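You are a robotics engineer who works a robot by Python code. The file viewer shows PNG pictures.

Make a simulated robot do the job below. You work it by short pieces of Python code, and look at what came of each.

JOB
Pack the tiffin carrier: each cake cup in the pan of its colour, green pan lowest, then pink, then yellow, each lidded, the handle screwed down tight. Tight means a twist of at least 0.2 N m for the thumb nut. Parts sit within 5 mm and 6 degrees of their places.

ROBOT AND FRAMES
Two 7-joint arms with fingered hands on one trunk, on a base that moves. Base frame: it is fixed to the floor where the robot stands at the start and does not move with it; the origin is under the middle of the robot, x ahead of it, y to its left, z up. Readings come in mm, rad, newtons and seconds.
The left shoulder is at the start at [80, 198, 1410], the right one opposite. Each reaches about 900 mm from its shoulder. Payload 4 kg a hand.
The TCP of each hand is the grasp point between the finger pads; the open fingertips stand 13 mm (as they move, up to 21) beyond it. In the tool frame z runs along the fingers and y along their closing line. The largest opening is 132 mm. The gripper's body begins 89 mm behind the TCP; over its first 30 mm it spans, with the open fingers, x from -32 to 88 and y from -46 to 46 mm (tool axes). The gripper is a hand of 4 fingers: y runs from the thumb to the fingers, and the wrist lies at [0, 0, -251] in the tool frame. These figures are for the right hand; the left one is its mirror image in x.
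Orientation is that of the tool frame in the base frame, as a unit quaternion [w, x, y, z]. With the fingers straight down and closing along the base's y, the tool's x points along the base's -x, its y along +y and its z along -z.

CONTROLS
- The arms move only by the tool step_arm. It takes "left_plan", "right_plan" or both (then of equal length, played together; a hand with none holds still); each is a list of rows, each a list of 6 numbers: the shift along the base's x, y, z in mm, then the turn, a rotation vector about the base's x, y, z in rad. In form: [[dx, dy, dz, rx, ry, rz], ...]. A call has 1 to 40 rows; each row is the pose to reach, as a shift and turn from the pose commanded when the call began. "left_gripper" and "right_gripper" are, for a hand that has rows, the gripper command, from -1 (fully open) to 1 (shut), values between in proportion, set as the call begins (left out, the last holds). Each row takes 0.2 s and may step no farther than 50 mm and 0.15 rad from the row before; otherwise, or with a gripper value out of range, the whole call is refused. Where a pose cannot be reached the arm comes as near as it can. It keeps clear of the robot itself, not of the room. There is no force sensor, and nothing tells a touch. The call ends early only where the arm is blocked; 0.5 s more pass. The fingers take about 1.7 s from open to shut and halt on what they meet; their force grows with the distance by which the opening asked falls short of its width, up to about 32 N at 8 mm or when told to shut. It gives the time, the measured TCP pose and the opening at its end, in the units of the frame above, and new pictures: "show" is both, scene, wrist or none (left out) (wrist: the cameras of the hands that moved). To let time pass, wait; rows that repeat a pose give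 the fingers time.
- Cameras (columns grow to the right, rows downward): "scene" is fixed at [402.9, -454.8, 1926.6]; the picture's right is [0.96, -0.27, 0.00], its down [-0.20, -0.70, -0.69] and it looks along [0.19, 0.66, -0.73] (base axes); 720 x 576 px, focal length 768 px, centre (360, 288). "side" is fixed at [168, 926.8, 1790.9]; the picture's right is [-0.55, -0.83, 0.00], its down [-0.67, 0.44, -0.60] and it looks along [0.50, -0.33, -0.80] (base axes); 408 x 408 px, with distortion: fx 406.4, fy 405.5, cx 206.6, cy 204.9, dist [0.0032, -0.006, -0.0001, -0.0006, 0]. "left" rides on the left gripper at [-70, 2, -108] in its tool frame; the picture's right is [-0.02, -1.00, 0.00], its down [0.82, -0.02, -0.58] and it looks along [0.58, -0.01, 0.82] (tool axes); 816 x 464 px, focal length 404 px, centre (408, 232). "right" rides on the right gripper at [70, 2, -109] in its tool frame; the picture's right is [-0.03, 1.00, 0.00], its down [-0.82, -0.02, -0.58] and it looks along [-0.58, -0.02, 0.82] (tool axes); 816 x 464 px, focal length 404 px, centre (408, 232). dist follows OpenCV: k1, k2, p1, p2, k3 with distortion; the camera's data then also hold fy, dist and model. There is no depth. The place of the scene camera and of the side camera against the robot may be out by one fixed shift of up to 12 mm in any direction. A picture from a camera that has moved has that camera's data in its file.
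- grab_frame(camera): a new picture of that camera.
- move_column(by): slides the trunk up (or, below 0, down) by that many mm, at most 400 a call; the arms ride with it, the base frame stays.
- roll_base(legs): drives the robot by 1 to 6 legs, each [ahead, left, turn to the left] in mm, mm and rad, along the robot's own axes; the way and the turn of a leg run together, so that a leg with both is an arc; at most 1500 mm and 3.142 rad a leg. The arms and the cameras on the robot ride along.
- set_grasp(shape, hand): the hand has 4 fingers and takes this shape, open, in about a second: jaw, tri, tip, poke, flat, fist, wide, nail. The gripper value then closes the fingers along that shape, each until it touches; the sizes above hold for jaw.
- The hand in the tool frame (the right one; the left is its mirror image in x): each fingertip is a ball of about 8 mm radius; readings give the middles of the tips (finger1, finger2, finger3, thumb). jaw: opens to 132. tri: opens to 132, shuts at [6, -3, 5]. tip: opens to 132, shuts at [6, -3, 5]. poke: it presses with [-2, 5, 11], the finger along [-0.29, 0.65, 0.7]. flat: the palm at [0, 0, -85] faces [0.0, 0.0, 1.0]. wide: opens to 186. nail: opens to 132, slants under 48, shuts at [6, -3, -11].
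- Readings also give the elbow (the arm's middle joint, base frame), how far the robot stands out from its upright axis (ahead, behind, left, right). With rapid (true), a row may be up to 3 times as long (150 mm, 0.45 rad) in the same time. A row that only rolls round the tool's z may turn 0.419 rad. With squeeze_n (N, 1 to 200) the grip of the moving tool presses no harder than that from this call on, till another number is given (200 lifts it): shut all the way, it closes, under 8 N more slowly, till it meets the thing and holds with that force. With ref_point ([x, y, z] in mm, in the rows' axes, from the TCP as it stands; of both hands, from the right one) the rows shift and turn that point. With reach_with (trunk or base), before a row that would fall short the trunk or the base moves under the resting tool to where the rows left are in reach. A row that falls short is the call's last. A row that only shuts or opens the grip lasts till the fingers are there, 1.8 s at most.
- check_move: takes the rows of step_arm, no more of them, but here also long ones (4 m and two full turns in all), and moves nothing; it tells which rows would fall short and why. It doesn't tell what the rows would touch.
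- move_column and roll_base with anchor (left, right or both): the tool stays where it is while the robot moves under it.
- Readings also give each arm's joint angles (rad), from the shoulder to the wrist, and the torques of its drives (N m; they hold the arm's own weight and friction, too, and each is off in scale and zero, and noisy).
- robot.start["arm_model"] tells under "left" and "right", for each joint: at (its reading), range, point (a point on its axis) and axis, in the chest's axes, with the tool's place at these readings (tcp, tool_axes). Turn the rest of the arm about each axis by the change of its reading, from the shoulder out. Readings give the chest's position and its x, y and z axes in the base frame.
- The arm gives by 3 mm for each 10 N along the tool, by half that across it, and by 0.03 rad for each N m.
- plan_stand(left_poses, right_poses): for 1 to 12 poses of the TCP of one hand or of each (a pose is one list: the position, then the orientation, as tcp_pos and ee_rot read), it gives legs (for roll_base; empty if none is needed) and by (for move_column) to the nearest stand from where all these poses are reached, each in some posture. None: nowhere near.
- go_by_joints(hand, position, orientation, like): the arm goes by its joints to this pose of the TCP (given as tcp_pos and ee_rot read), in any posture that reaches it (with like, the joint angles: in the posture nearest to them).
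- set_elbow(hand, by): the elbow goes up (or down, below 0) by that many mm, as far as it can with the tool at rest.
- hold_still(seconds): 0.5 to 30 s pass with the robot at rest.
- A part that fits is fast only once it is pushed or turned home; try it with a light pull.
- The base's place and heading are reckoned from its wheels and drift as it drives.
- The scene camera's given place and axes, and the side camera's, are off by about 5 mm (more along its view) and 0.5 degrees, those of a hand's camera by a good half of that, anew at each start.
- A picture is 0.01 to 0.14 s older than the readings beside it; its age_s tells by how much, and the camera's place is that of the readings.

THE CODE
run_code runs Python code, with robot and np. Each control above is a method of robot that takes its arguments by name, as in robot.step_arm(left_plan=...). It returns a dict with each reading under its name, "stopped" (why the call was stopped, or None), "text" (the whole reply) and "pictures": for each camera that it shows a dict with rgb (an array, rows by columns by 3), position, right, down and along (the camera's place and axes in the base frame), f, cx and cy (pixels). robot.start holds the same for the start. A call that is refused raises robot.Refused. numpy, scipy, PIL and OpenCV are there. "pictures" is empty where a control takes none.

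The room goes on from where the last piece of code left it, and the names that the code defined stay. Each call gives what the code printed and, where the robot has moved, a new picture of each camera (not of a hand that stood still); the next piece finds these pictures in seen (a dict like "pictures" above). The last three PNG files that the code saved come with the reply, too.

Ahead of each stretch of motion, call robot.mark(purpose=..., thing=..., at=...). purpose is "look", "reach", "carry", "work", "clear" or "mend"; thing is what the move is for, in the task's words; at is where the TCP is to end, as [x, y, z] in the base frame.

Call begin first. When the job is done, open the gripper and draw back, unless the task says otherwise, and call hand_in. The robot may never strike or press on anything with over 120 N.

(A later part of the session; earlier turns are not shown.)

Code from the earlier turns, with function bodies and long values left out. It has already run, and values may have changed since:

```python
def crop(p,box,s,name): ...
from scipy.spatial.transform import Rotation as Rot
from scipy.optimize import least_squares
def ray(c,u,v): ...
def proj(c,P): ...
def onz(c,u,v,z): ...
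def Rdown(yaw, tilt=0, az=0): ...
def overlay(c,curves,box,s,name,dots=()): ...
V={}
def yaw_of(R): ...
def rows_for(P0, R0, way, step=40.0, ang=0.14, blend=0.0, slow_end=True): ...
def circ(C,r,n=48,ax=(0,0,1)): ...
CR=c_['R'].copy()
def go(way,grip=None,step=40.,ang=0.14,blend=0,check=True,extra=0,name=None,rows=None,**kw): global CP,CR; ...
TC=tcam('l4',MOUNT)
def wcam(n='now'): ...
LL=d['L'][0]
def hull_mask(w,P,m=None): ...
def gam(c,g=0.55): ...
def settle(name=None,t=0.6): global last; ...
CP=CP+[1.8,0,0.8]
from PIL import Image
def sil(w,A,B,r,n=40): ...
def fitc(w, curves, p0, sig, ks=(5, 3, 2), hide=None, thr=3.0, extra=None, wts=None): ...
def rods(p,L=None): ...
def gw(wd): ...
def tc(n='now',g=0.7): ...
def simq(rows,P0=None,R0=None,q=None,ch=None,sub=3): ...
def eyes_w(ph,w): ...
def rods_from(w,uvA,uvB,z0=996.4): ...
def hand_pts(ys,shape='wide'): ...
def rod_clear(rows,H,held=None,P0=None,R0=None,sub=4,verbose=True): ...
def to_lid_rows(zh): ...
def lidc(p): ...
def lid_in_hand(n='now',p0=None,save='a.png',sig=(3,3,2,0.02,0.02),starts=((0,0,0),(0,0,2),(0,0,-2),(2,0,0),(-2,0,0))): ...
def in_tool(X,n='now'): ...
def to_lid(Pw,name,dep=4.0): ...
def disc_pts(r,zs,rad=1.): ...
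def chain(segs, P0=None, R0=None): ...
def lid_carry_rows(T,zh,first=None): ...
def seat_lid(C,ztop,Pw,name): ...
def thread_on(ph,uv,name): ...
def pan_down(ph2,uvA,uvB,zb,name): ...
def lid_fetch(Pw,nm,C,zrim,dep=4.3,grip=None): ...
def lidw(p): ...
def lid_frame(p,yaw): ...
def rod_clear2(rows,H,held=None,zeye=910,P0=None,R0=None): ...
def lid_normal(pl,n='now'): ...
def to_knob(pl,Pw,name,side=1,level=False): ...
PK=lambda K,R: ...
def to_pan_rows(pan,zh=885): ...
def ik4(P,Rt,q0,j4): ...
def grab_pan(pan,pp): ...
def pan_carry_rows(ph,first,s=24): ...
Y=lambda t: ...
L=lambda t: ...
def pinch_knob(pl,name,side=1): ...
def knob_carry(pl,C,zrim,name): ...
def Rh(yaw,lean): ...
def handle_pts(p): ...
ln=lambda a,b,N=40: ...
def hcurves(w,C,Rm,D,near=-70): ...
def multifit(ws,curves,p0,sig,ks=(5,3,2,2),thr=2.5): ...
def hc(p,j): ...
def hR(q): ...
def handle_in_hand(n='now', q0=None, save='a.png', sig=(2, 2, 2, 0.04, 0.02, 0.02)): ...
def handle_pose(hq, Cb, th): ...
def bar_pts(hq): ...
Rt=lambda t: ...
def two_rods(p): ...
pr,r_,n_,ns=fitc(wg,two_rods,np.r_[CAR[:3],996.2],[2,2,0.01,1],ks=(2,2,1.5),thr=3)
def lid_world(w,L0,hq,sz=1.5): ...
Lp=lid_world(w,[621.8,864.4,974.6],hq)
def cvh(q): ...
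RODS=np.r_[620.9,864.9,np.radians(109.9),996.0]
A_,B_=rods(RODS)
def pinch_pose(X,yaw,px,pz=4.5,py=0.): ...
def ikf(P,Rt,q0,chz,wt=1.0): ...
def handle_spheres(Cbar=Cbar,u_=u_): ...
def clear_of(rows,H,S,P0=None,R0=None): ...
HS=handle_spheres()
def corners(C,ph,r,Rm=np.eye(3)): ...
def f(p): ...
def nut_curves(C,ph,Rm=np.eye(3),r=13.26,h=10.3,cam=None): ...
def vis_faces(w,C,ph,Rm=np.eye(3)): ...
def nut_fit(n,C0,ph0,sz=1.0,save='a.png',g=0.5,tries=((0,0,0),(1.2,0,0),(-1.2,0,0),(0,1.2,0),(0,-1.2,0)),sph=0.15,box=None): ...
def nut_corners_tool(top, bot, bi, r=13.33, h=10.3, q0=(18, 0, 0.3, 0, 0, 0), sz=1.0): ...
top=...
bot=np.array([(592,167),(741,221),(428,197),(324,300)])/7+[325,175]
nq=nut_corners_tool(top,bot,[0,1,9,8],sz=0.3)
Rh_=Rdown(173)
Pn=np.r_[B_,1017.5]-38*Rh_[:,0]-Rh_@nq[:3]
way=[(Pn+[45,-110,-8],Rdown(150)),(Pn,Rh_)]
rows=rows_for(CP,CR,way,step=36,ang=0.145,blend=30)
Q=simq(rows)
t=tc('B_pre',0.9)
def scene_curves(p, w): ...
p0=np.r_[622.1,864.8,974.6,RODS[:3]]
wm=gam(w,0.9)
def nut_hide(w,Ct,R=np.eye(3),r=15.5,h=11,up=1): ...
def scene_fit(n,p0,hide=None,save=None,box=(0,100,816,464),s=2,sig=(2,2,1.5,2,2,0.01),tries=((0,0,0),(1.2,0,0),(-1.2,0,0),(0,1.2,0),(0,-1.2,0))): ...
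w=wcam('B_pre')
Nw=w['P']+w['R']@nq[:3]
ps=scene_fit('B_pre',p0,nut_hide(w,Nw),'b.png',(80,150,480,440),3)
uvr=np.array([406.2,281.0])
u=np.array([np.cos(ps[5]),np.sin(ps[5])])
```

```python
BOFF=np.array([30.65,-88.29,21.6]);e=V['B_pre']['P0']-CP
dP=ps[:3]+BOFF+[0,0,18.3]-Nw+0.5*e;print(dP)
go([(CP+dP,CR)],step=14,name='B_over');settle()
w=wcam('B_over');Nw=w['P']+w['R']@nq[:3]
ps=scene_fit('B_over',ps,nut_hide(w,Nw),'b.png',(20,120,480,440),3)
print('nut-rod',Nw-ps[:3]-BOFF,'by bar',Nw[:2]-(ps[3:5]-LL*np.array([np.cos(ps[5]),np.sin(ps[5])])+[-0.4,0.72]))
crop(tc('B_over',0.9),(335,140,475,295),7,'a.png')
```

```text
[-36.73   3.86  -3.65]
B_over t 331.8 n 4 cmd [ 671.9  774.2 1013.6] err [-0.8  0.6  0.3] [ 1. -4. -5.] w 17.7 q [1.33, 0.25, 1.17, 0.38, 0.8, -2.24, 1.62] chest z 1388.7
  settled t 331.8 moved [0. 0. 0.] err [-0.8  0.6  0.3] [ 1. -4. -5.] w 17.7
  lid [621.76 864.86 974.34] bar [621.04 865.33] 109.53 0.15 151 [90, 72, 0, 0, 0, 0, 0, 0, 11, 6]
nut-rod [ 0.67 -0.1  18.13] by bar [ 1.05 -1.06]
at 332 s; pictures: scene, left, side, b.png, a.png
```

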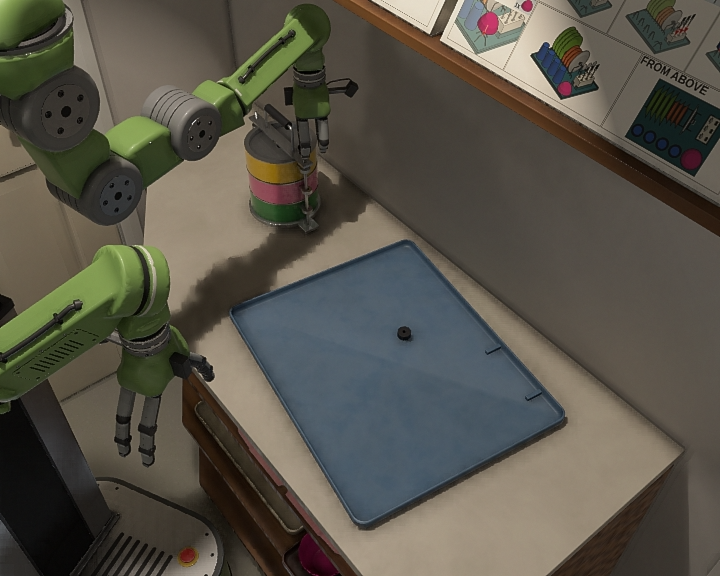

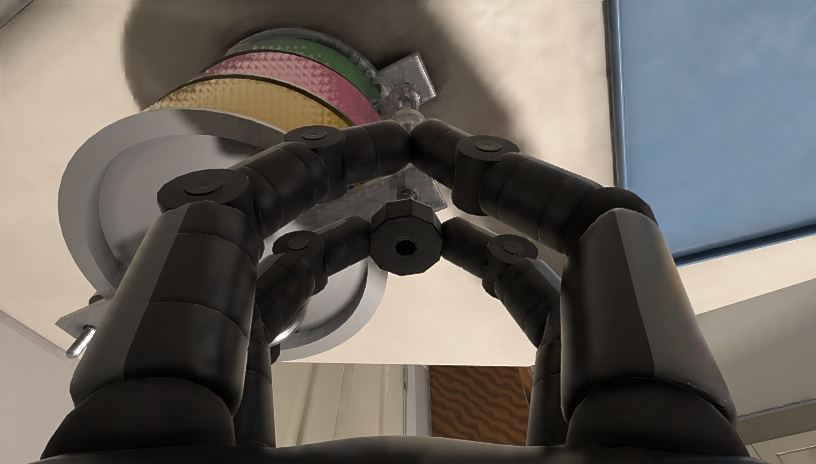

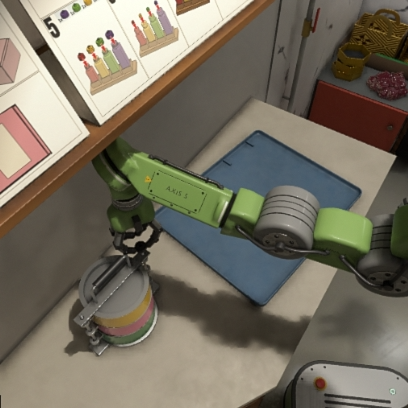

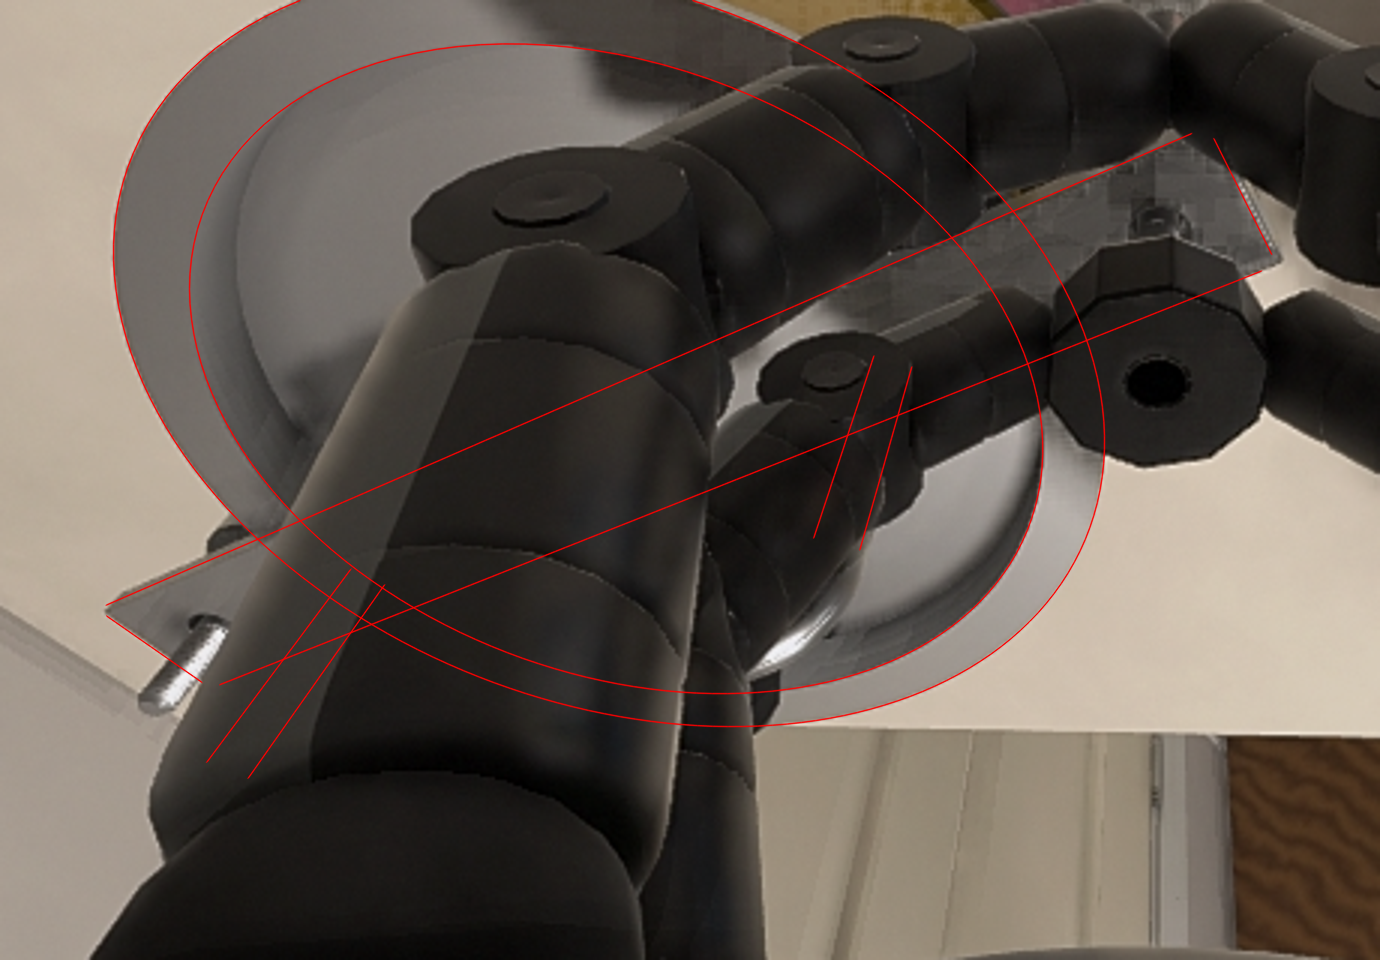

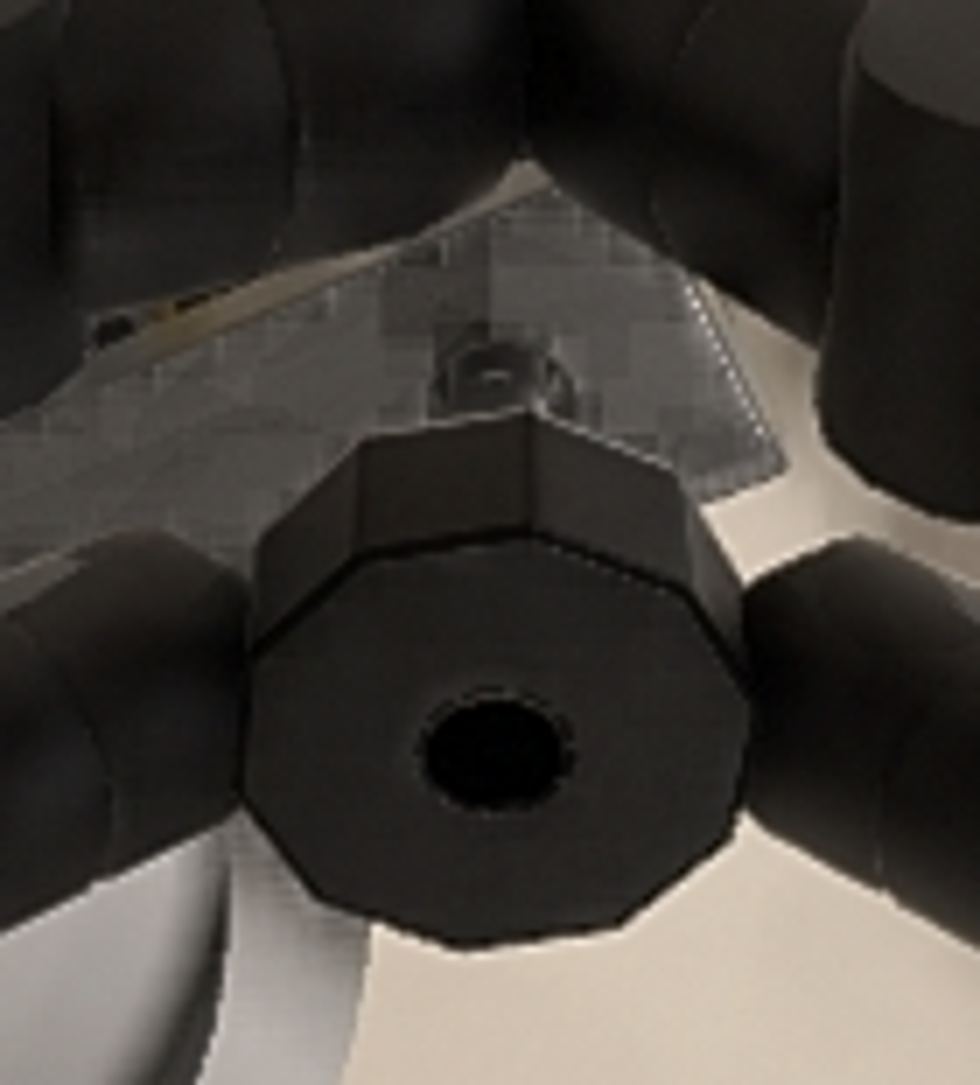

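```python
def nut_tool_fit(n,q0,g=0.6,save=None,sig=(1.5,1.5,0.7,0.2,0.08,0.08),r=13.33):
    t=tc(n,g);t.pop('mask',None)
    def cv(q,j=0):
        Rm=Rot.from_rotvec([q[4],q[5],0]).as_matrix();K=corners(q[:3],np.pi+q[3],r,Rm)
        o=[ln(K[i]+0.12*(K[(i+1)%10]-K[i]),K[i]+0.88*(K[(i+1)%10]-K[i]),9) for i in range(10)]
        out=[o[i] for i in range(10) if abs((0.5*(K[i]+K[(i+1)%10])-q[:3])[1])<11.5 and (0.5*(K[i]+K[(i+1)%10])-q[:3])[0]>0] if False else []
        for i in side_ok: out.append(o[i] if i in far_ else o[i]+10.3*Rm[:,2])
        return out+[circ(q[:3],3.35,24,ax=Rm[:,2])]
    K=corners(q0[:3],np.pi+q0[3],r);M=0.5*(K+np.roll(K,-1,0))-q0[:3]
    side_ok=[i for i in range(10) if abs(M[i,0])>4];far_=[i for i in side_ok if M[i,0]>0]
    o=[multifit([t],cv,q0+np.r_[s_,0,0,0],sig,ks=(3,2,2),thr=1.5) for s_ in((0,0,0),(0.7,0,0),(-0.7,0,0))]
    q,r_,n1,n2=max(o,key=lambda x:x[2]);print('  nut in hand',q[:3],np.round(np.degrees(q[3:]),1),r_,n1,n2)
    if save:
        u,v=[int(x) for x in proj(t,q[:3])[0]];overlay(t,[(c_,(255,0,0)) for c_ in cv(q)],(u-70,max(v-100,0),u+70,v+50),7,save)
    return q
nq0=nut_tool_fit('B_over',nq)
tq0=V['now']['tq'].copy()
rows=chain([([(CP+[-1.0,0.4,-2],CR)],dict(step=2,slow_end=False)),([(CP+[-1.0,0.4,-6.5],CR)],dict(step=1.5,slow_end=False))])
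go(None,rows=rows,name='B_on');print('dtq',V['now']['tq']-tq0,last['left_fingertips'])
nq1=nut_tool_fit('B_on',nq0,save='a.png')
w=wcam('B_on');Nw=w['P']+w['R']@(nq[:3]+nq1[:3]-nq0[:3])
ps=scene_fit('B_on',ps,nut_hide(w,Nw));print('nut-rod',Nw-ps[:3]-BOFF)
```

```text
nut in hand [17.33 -0.59 -1.51] [ 6.4 -0.2 -1.7] 0.12 95 97
B_on t 333.5 n 6 cmd [ 670.9  774.6 1007.1] err [-0.8  0.4  4.1] [ 3. -3. -5.] w 13.3 q [1.33, 0.25, 1.15, 0.38, 0.79, -2.23, 1.61] chest z 1388.8
dtq [ 0.45 -2.89 -2.68 -2.23 -0.04  0.11 -0.03] [[-17.7, 13.8, 4.8], [18.7, 19.3, 5.8], [18.1, -18.6, 6.3], [-19.7, -14.5, 6.2]]
  nut in hand [17.    1.21 -1.21] [7.2 1.9 0.9] 0.13 91 96
  lid [620.87 864.93 974.08] bar [621.34 866.16] 109.84 0.14 177 [93, 68, 0, 0, 1, 0, 0, 0, 26, 11]
nut-rod [ 1.13  1.84 15.43]
at 334 s; pictures: scene, left, side, a.png
```

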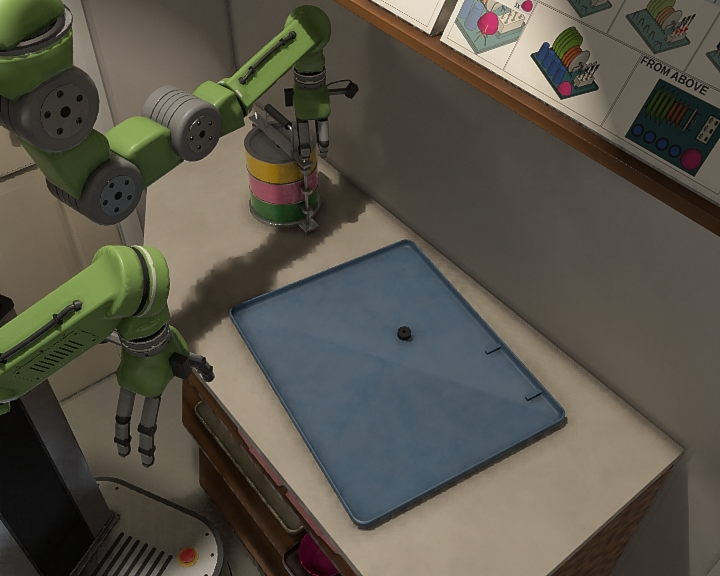

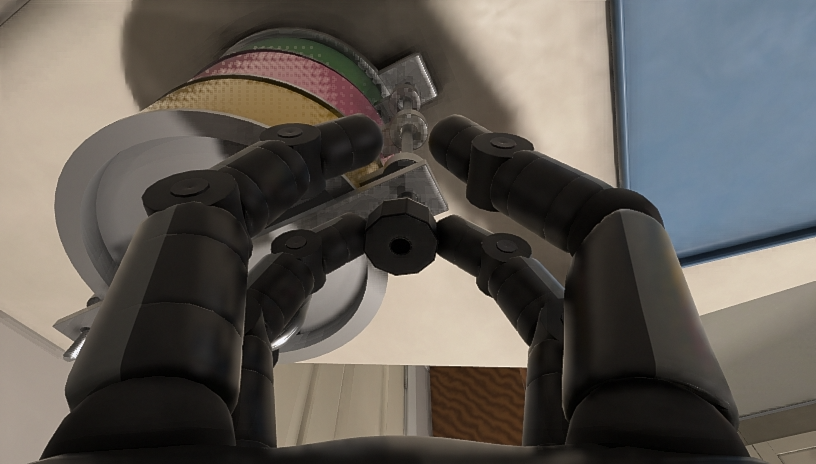

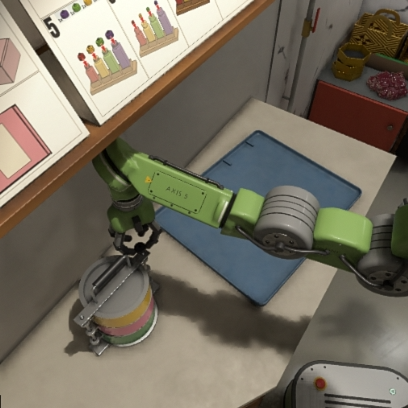

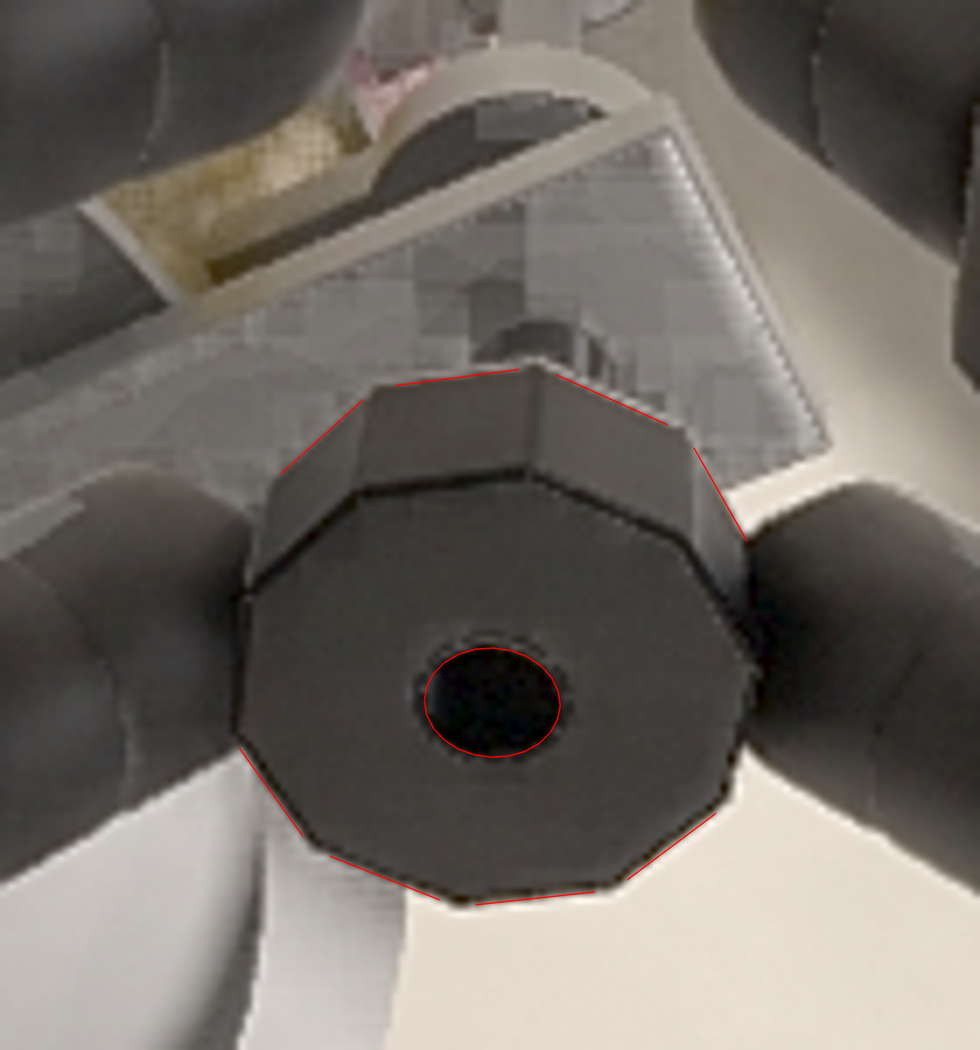

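```python
def arc_rows(ax,y0,y1,z0,z1,px,py=0.,ang=0.14,lead=0,ease=True):
    # the hand turns about the upright line through ax; z: TCP height
    n=int(np.ceil(np.radians(abs(y1-y0))/ang+(0.8 if ease else 0)));wts=np.ones(n)
    if ease and n>2: wts[0]=0.6;wts[-1]=0.6
    s=np.r_[np.zeros(lead),np.cumsum(wts)/wts.sum()];out=[]
    for t in s:
        R=Rdown(y0+t*(y1-y0));P=np.r_[ax[:2],z0+t*(z1-z0)]-R@np.array([px,py,0.])
        out.append([float(v) for v in np.r_[P-CP,Rot.from_matrix(R@CR.T).as_rotvec()]])
    return out
AX=np.array([652.4,776.5]);print(yaw_of(CR))
rows=arc_rows(AX,yaw_of(CR),46,1008.4,1008.0,18.1,0,lead=1)
print(len(rows),np.round(rows[:2],2),clear_of(rows,hand_pts([5,17,19,6],'jaw'),HS))
robot.mark(purpose='work',thing='thumb nut',at=[float(x) for x in CP+rows[-1][:3]])
go(None,rows=rows,name='B_t1');print('dtq',V['now']['tq']-tq0,last['left_fingertips'])
nq1=nut_tool_fit('B_t1',nq1,save='a.png')
w=wcam('B_t1');Nw=w['P']+w['R']@(nq[:3]+nq1[:3]-nq0[:3])
ps=scene_fit('B_t1',ps,nut_hide(w,Nw),'b.png',(340,100,816,464),3);print('nut-rod',Nw-ps[:3]-BOFF)
```

```text
172.99999999999997
18 [[-0.49 -0.29  1.3  -0.   -0.   -0.  ]
 [-0.73 -1.75  1.29 -0.   -0.   -0.08]] [ 7. 10. 15. 20. 23. 26. 29. 31. 33. 34. 32. 29. 27. 24. 20. 15. 10.  7.]
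B_t1 t 337.9 n 18 cmd [ 639.8  763.5 1008. ] err [-0.3  1.3  0.6] [-6.  1. -1.] w 13.4 q [1.35, 0.14, 0.98, 0.83, 1.03, -2.56, -0.39] chest z 1387.0
dtq [ 0.79 -1.18 -0.25  0.2  -0.18 -0.18  0.06] [[-17.9, 15.2, 5.6], [18.0, 16.9, 6.5], [17.9, -16.4, 6.1], [-19.7, -14.5, 6.2]]
  nut in hand [15.46  0.52 -2.85] [ 8.1  0.6 -0.4] 0.2 93 97
  lid [622.22 865.32 974.42] bar [622.22 865.13] 109.32 0.16 191 [93, 77, 0, 0, 18, 0, 0, 0, 0, 12]
nut-rod [-1.7  -1.03 14.09]
at 338 s; pictures: scene, left, side, a.png, b.png
```

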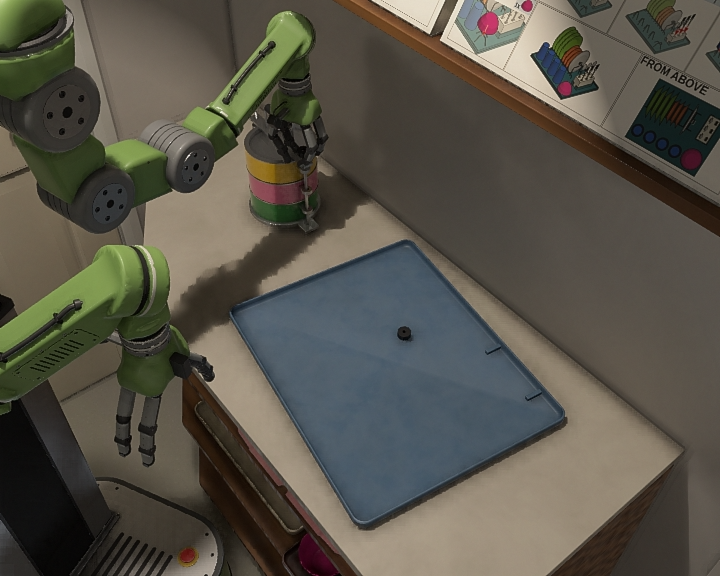

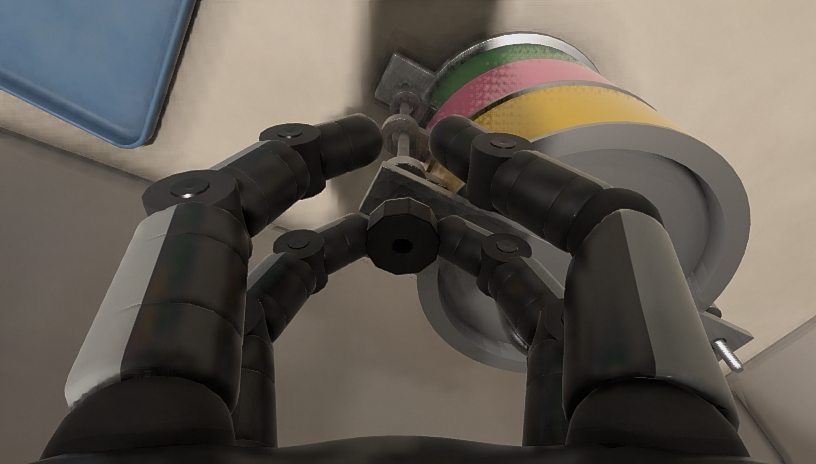

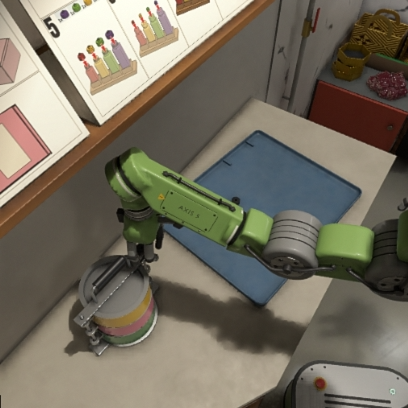

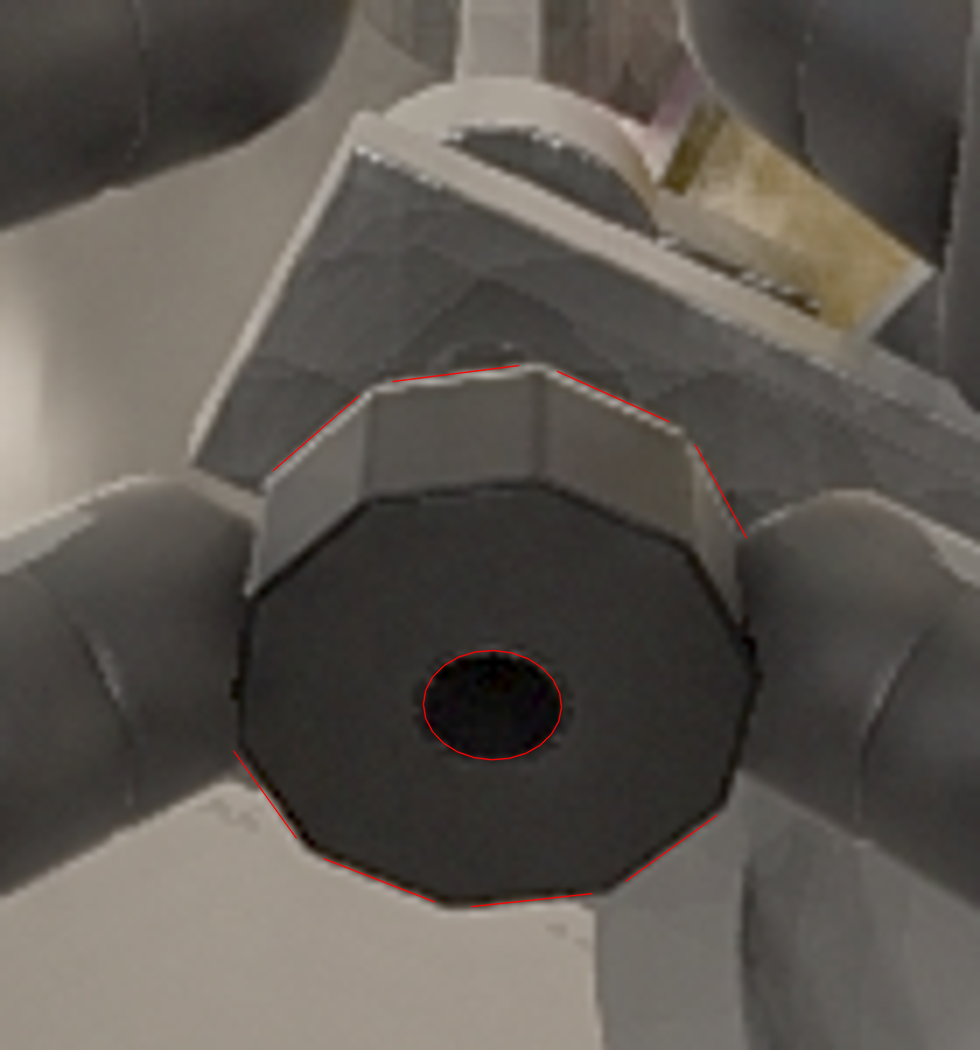

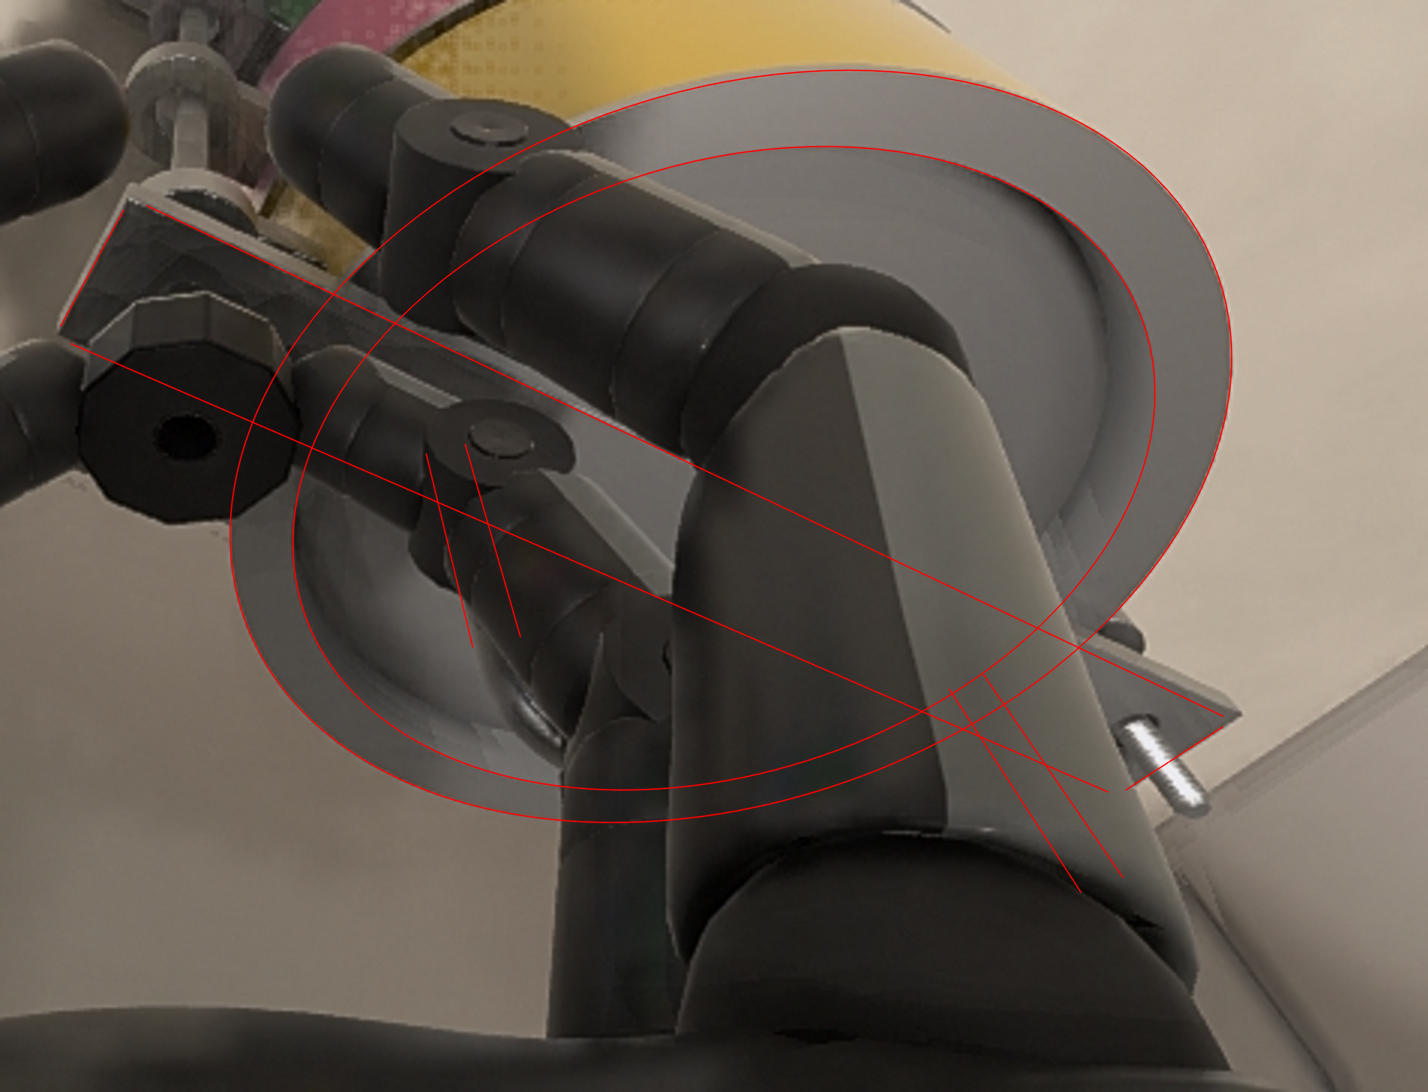

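```python
tq1=V['now']['tq'].copy()
rows=chain([([(CP+[0.3,0.0,-3],CR)],dict(step=1.0,slow_end=False))])
go(None,rows=rows,name='B_p1');print('dtq',V['now']['tq']-tq1,last['left_fingertips'])
nq2=nut_tool_fit('B_p1',nq1,save='a.png')
def on_axis(n,uv,rod):
    # where the ray through the nut's hole passes the rod's axis: height over the rod top, miss to the side
    w=wcam(n);o,dv=ray(w,*uv);h=dv[:2]/np.linalg.norm(dv[:2]);t=((rod[:2]-o[:2])@h)/np.linalg.norm(dv[:2]);X=o+t*dv
    return round(X[2]-rod[2],2),round(float((X[:2]-rod[:2])@[h[1],-h[0]]),2)
print('t1',on_axis('B_t1',proj(TC,nq1[:3])[0],ps[:3]+BOFF))
w=wcam('B_p1');Nw=w['P']+w['R']@(nq[:3]+nq2[:3]-nq0[:3])
ps=scene_fit('B_p1',ps,nut_hide(w,Nw));print('nut-rod',Nw-ps[:3]-BOFF,on_axis('B_p1',proj(TC,nq2[:3])[0],ps[:3]+BOFF))
```

```text
B_p1 t 339.1 n 4 cmd [ 640.1  763.5 1005. ] err [ 0.   0.5 -0.3] [-6. -0.  0.] w 13.3 q [1.35, 0.14, 0.97, 0.83, 1.02, -2.54, -0.4] chest z 1387.0
dtq [-0.7  -0.27 -0.26 -0.23  0.21  0.15 -0.04] [[-17.9, 15.2, 5.6], [18.0, 16.9, 6.5], [17.9, -16.4, 6.1], [-19.7, -14.5, 6.2]]
  nut in hand [15.37  0.67 -3.18] [ 8.2  1.2 -0.3] 0.23 88 95
t1 (np.float64(11.85), -0.53)
  lid [623.02 865.26 973.75] bar [620.72 864.28] 109.29 0.16 193 [95, 76, 0, 0, 17, 0, 0, 0, 0, 10]
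nut-rod [-1.86 -1.85 11.2 ] (np.float64(8.05), -0.07)
at 339 s; pictures: scene, left, side, a.png
```

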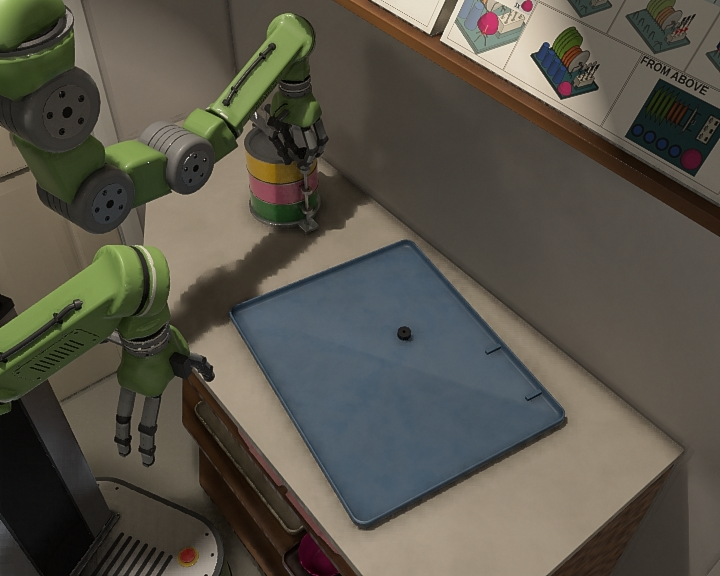

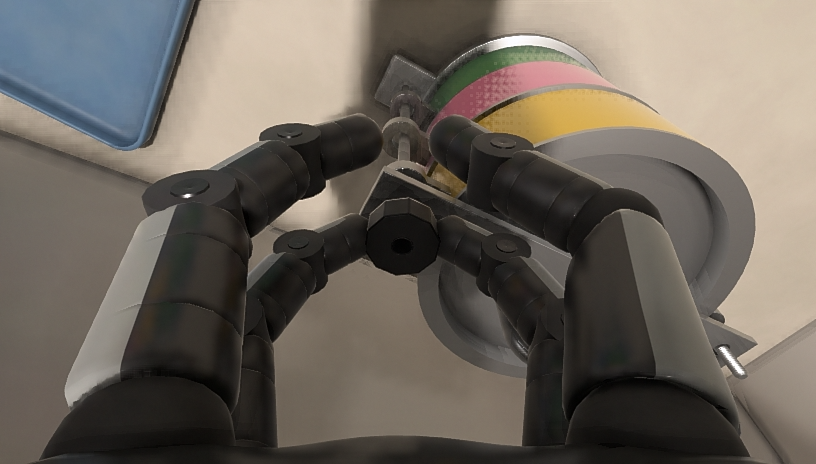

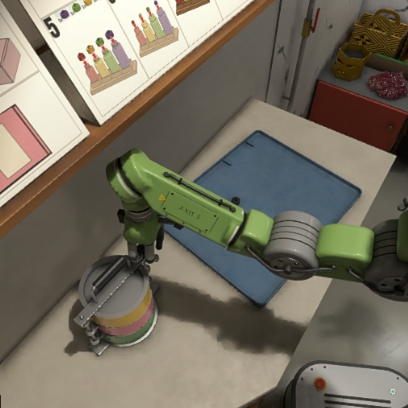

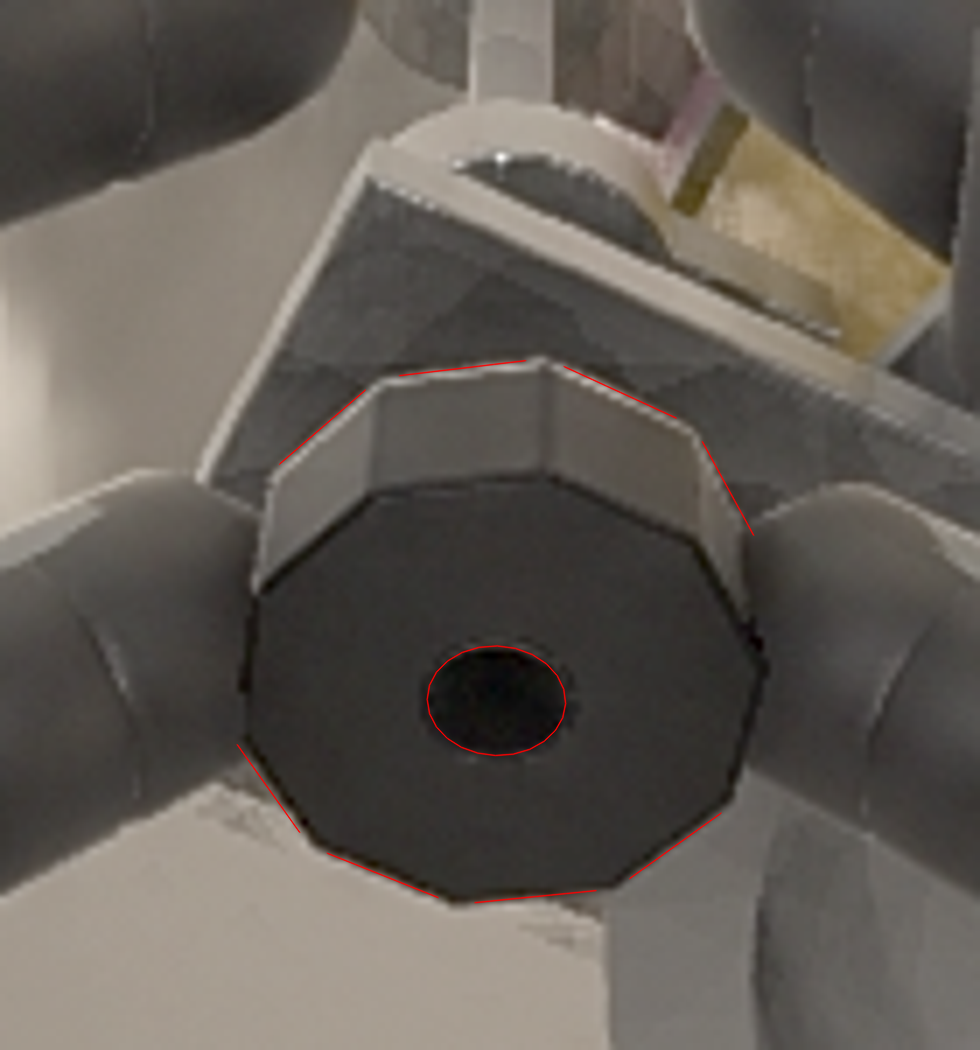

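```python
tq1=V['now']['tq'].copy()
rows=chain([([(CP+[0.3,0.3,-5],CR)],dict(step=1.3,slow_end=False))])
go(None,rows=rows,name='B_p2');print('dtq',V['now']['tq']-tq1,last['left_fingertips'])
nq2=nut_tool_fit('B_p2',nq2,save='a.png')
w=wcam('B_p2');Nw=w['P']+w['R']@(nq[:3]+nq2[:3]-nq0[:3])
ps=scene_fit('B_p2',ps,nut_hide(w,Nw));print('nut-rod',Nw-ps[:3]-BOFF,on_axis('B_p2',proj(TC,nq2[:3])[0],ps[:3]+BOFF))
crop(robot.grab_frame(camera='scene')['pictures']['scene'],(270,120,350,200),11,'b.png')
```

```text
B_p2 t 340.3 n 4 cmd [ 640.4  763.8 1000. ] err [-1.1  0.7  0.4] [-6.  1.  1.] w 13.3 q [1.35, 0.14, 0.96, 0.84, 1.01, -2.53, -0.41] chest z 1387.0
dtq [ 0.78  0.07 -0.12  0.17 -0.2  -0.16 -0.08] [[-17.9, 15.2, 5.6], [18.0, 16.9, 6.5], [17.9, -16.4, 6.1], [-19.7, -14.5, 6.2]]
  nut in hand [15.29  0.12 -3.4 ] [10.5 -2.8 -0.8] 0.21 87 97
  lid [621.8  865.39 974.48] bar [619.37 863.23] 109.65 0.13 196 [97, 77, 0, 0, 19, 0, 3, 0, 0, 10]
nut-rod [-1.9  -1.2   6.35] (np.float64(3.78), -0.57)
at 340 s; pictures: scene, left, side, a.png, b.png
```

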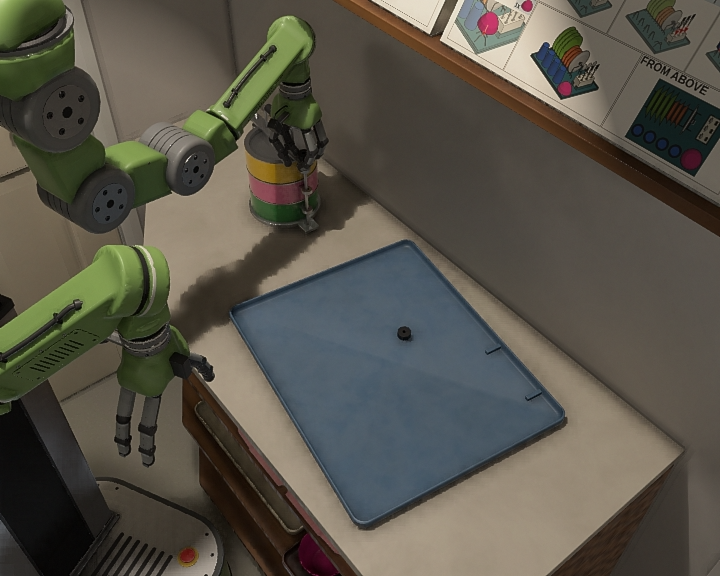

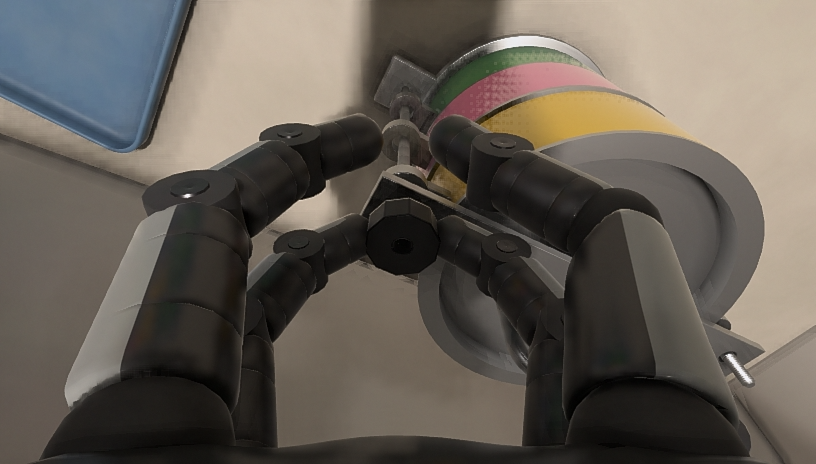

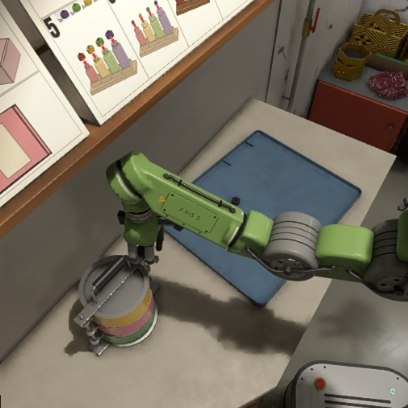

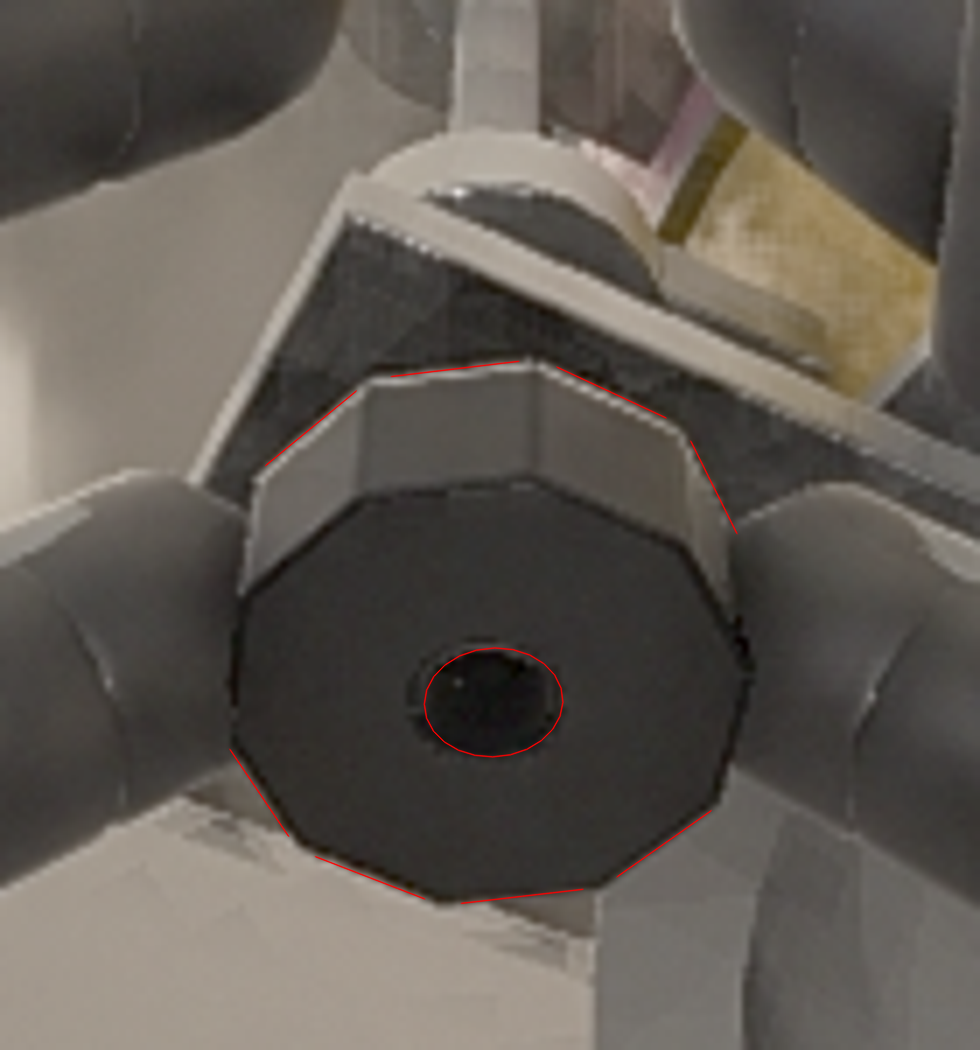

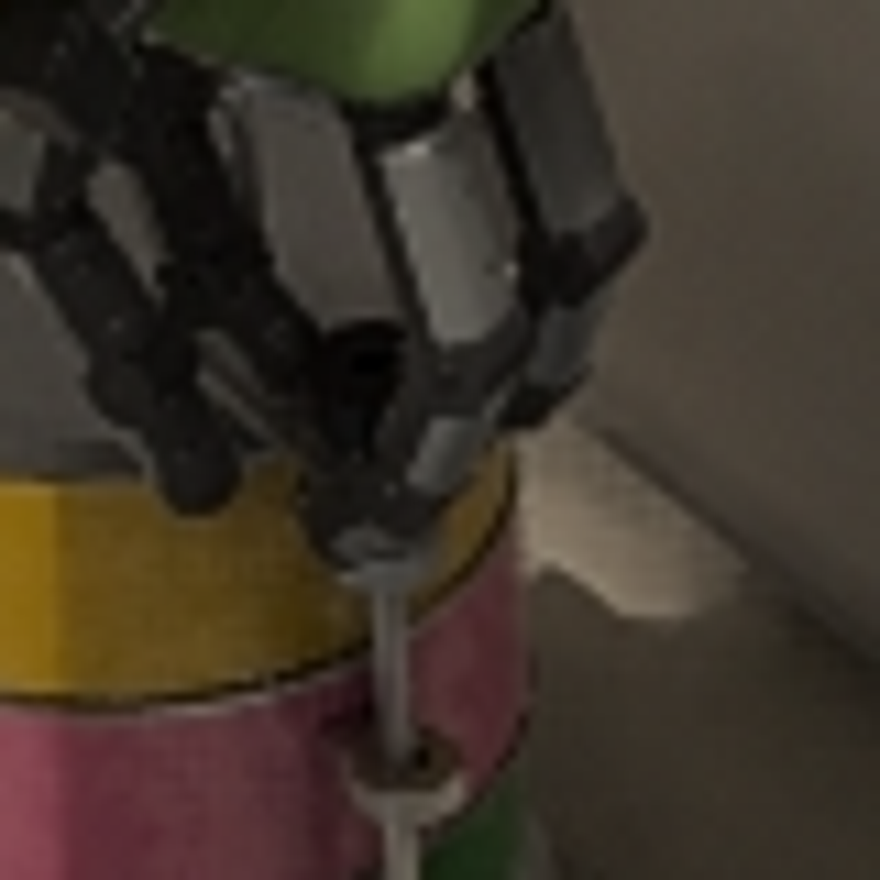

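```python
rows=arc_rows(AX,yaw_of(CR),173,1000,998.5,18.1,0,ang=0.26,lead=1)
print(len(rows),clear_of(rows,hand_pts([28]*4,'jaw'),HS))
go(None,rows=rows,grip=gw(40),rapid=True,name='B_r1');settle();print(last['left_fingertips'])
w=wcam('B_r1')
ps=scene_fit('B_r1',ps,nut_hide(w,ps[:3]+BOFF+[0,0,2]))
crop(tc('B_r1',0.6),(335,150,475,300),7,'a.png')
```

```text
11 [ 8. 13. 21. 27. 34. 40. 34. 27. 21. 13.  8.]
B_r1 t 344.9 n 11 cmd [670.4 774.3 998.5] err [-1.5 -1.   1. ] [ 5. -0. -2.] w 37.7 q [1.33, 0.23, 1.14, 0.4, 0.78, -2.21, 1.6] chest z 1387.0
  settled t 344.9 moved [0. 0. 0.] err [-1.5 -1.   1. ] [ 5. -0. -2.] w 37.7
[[-17.6, 29.2, 5.9], [18.3, 27.5, 4.9], [19.0, -27.5, 4.5], [-18.9, -26.7, 6.0]]
  lid [621.39 864.8  975.02] bar [620.36 864.14] 109.85 0.19 195 [96, 76, 0, 0, 8, 0, 2, 16, 15, 11]
at 345 s; pictures: scene, left, side, a.png
```

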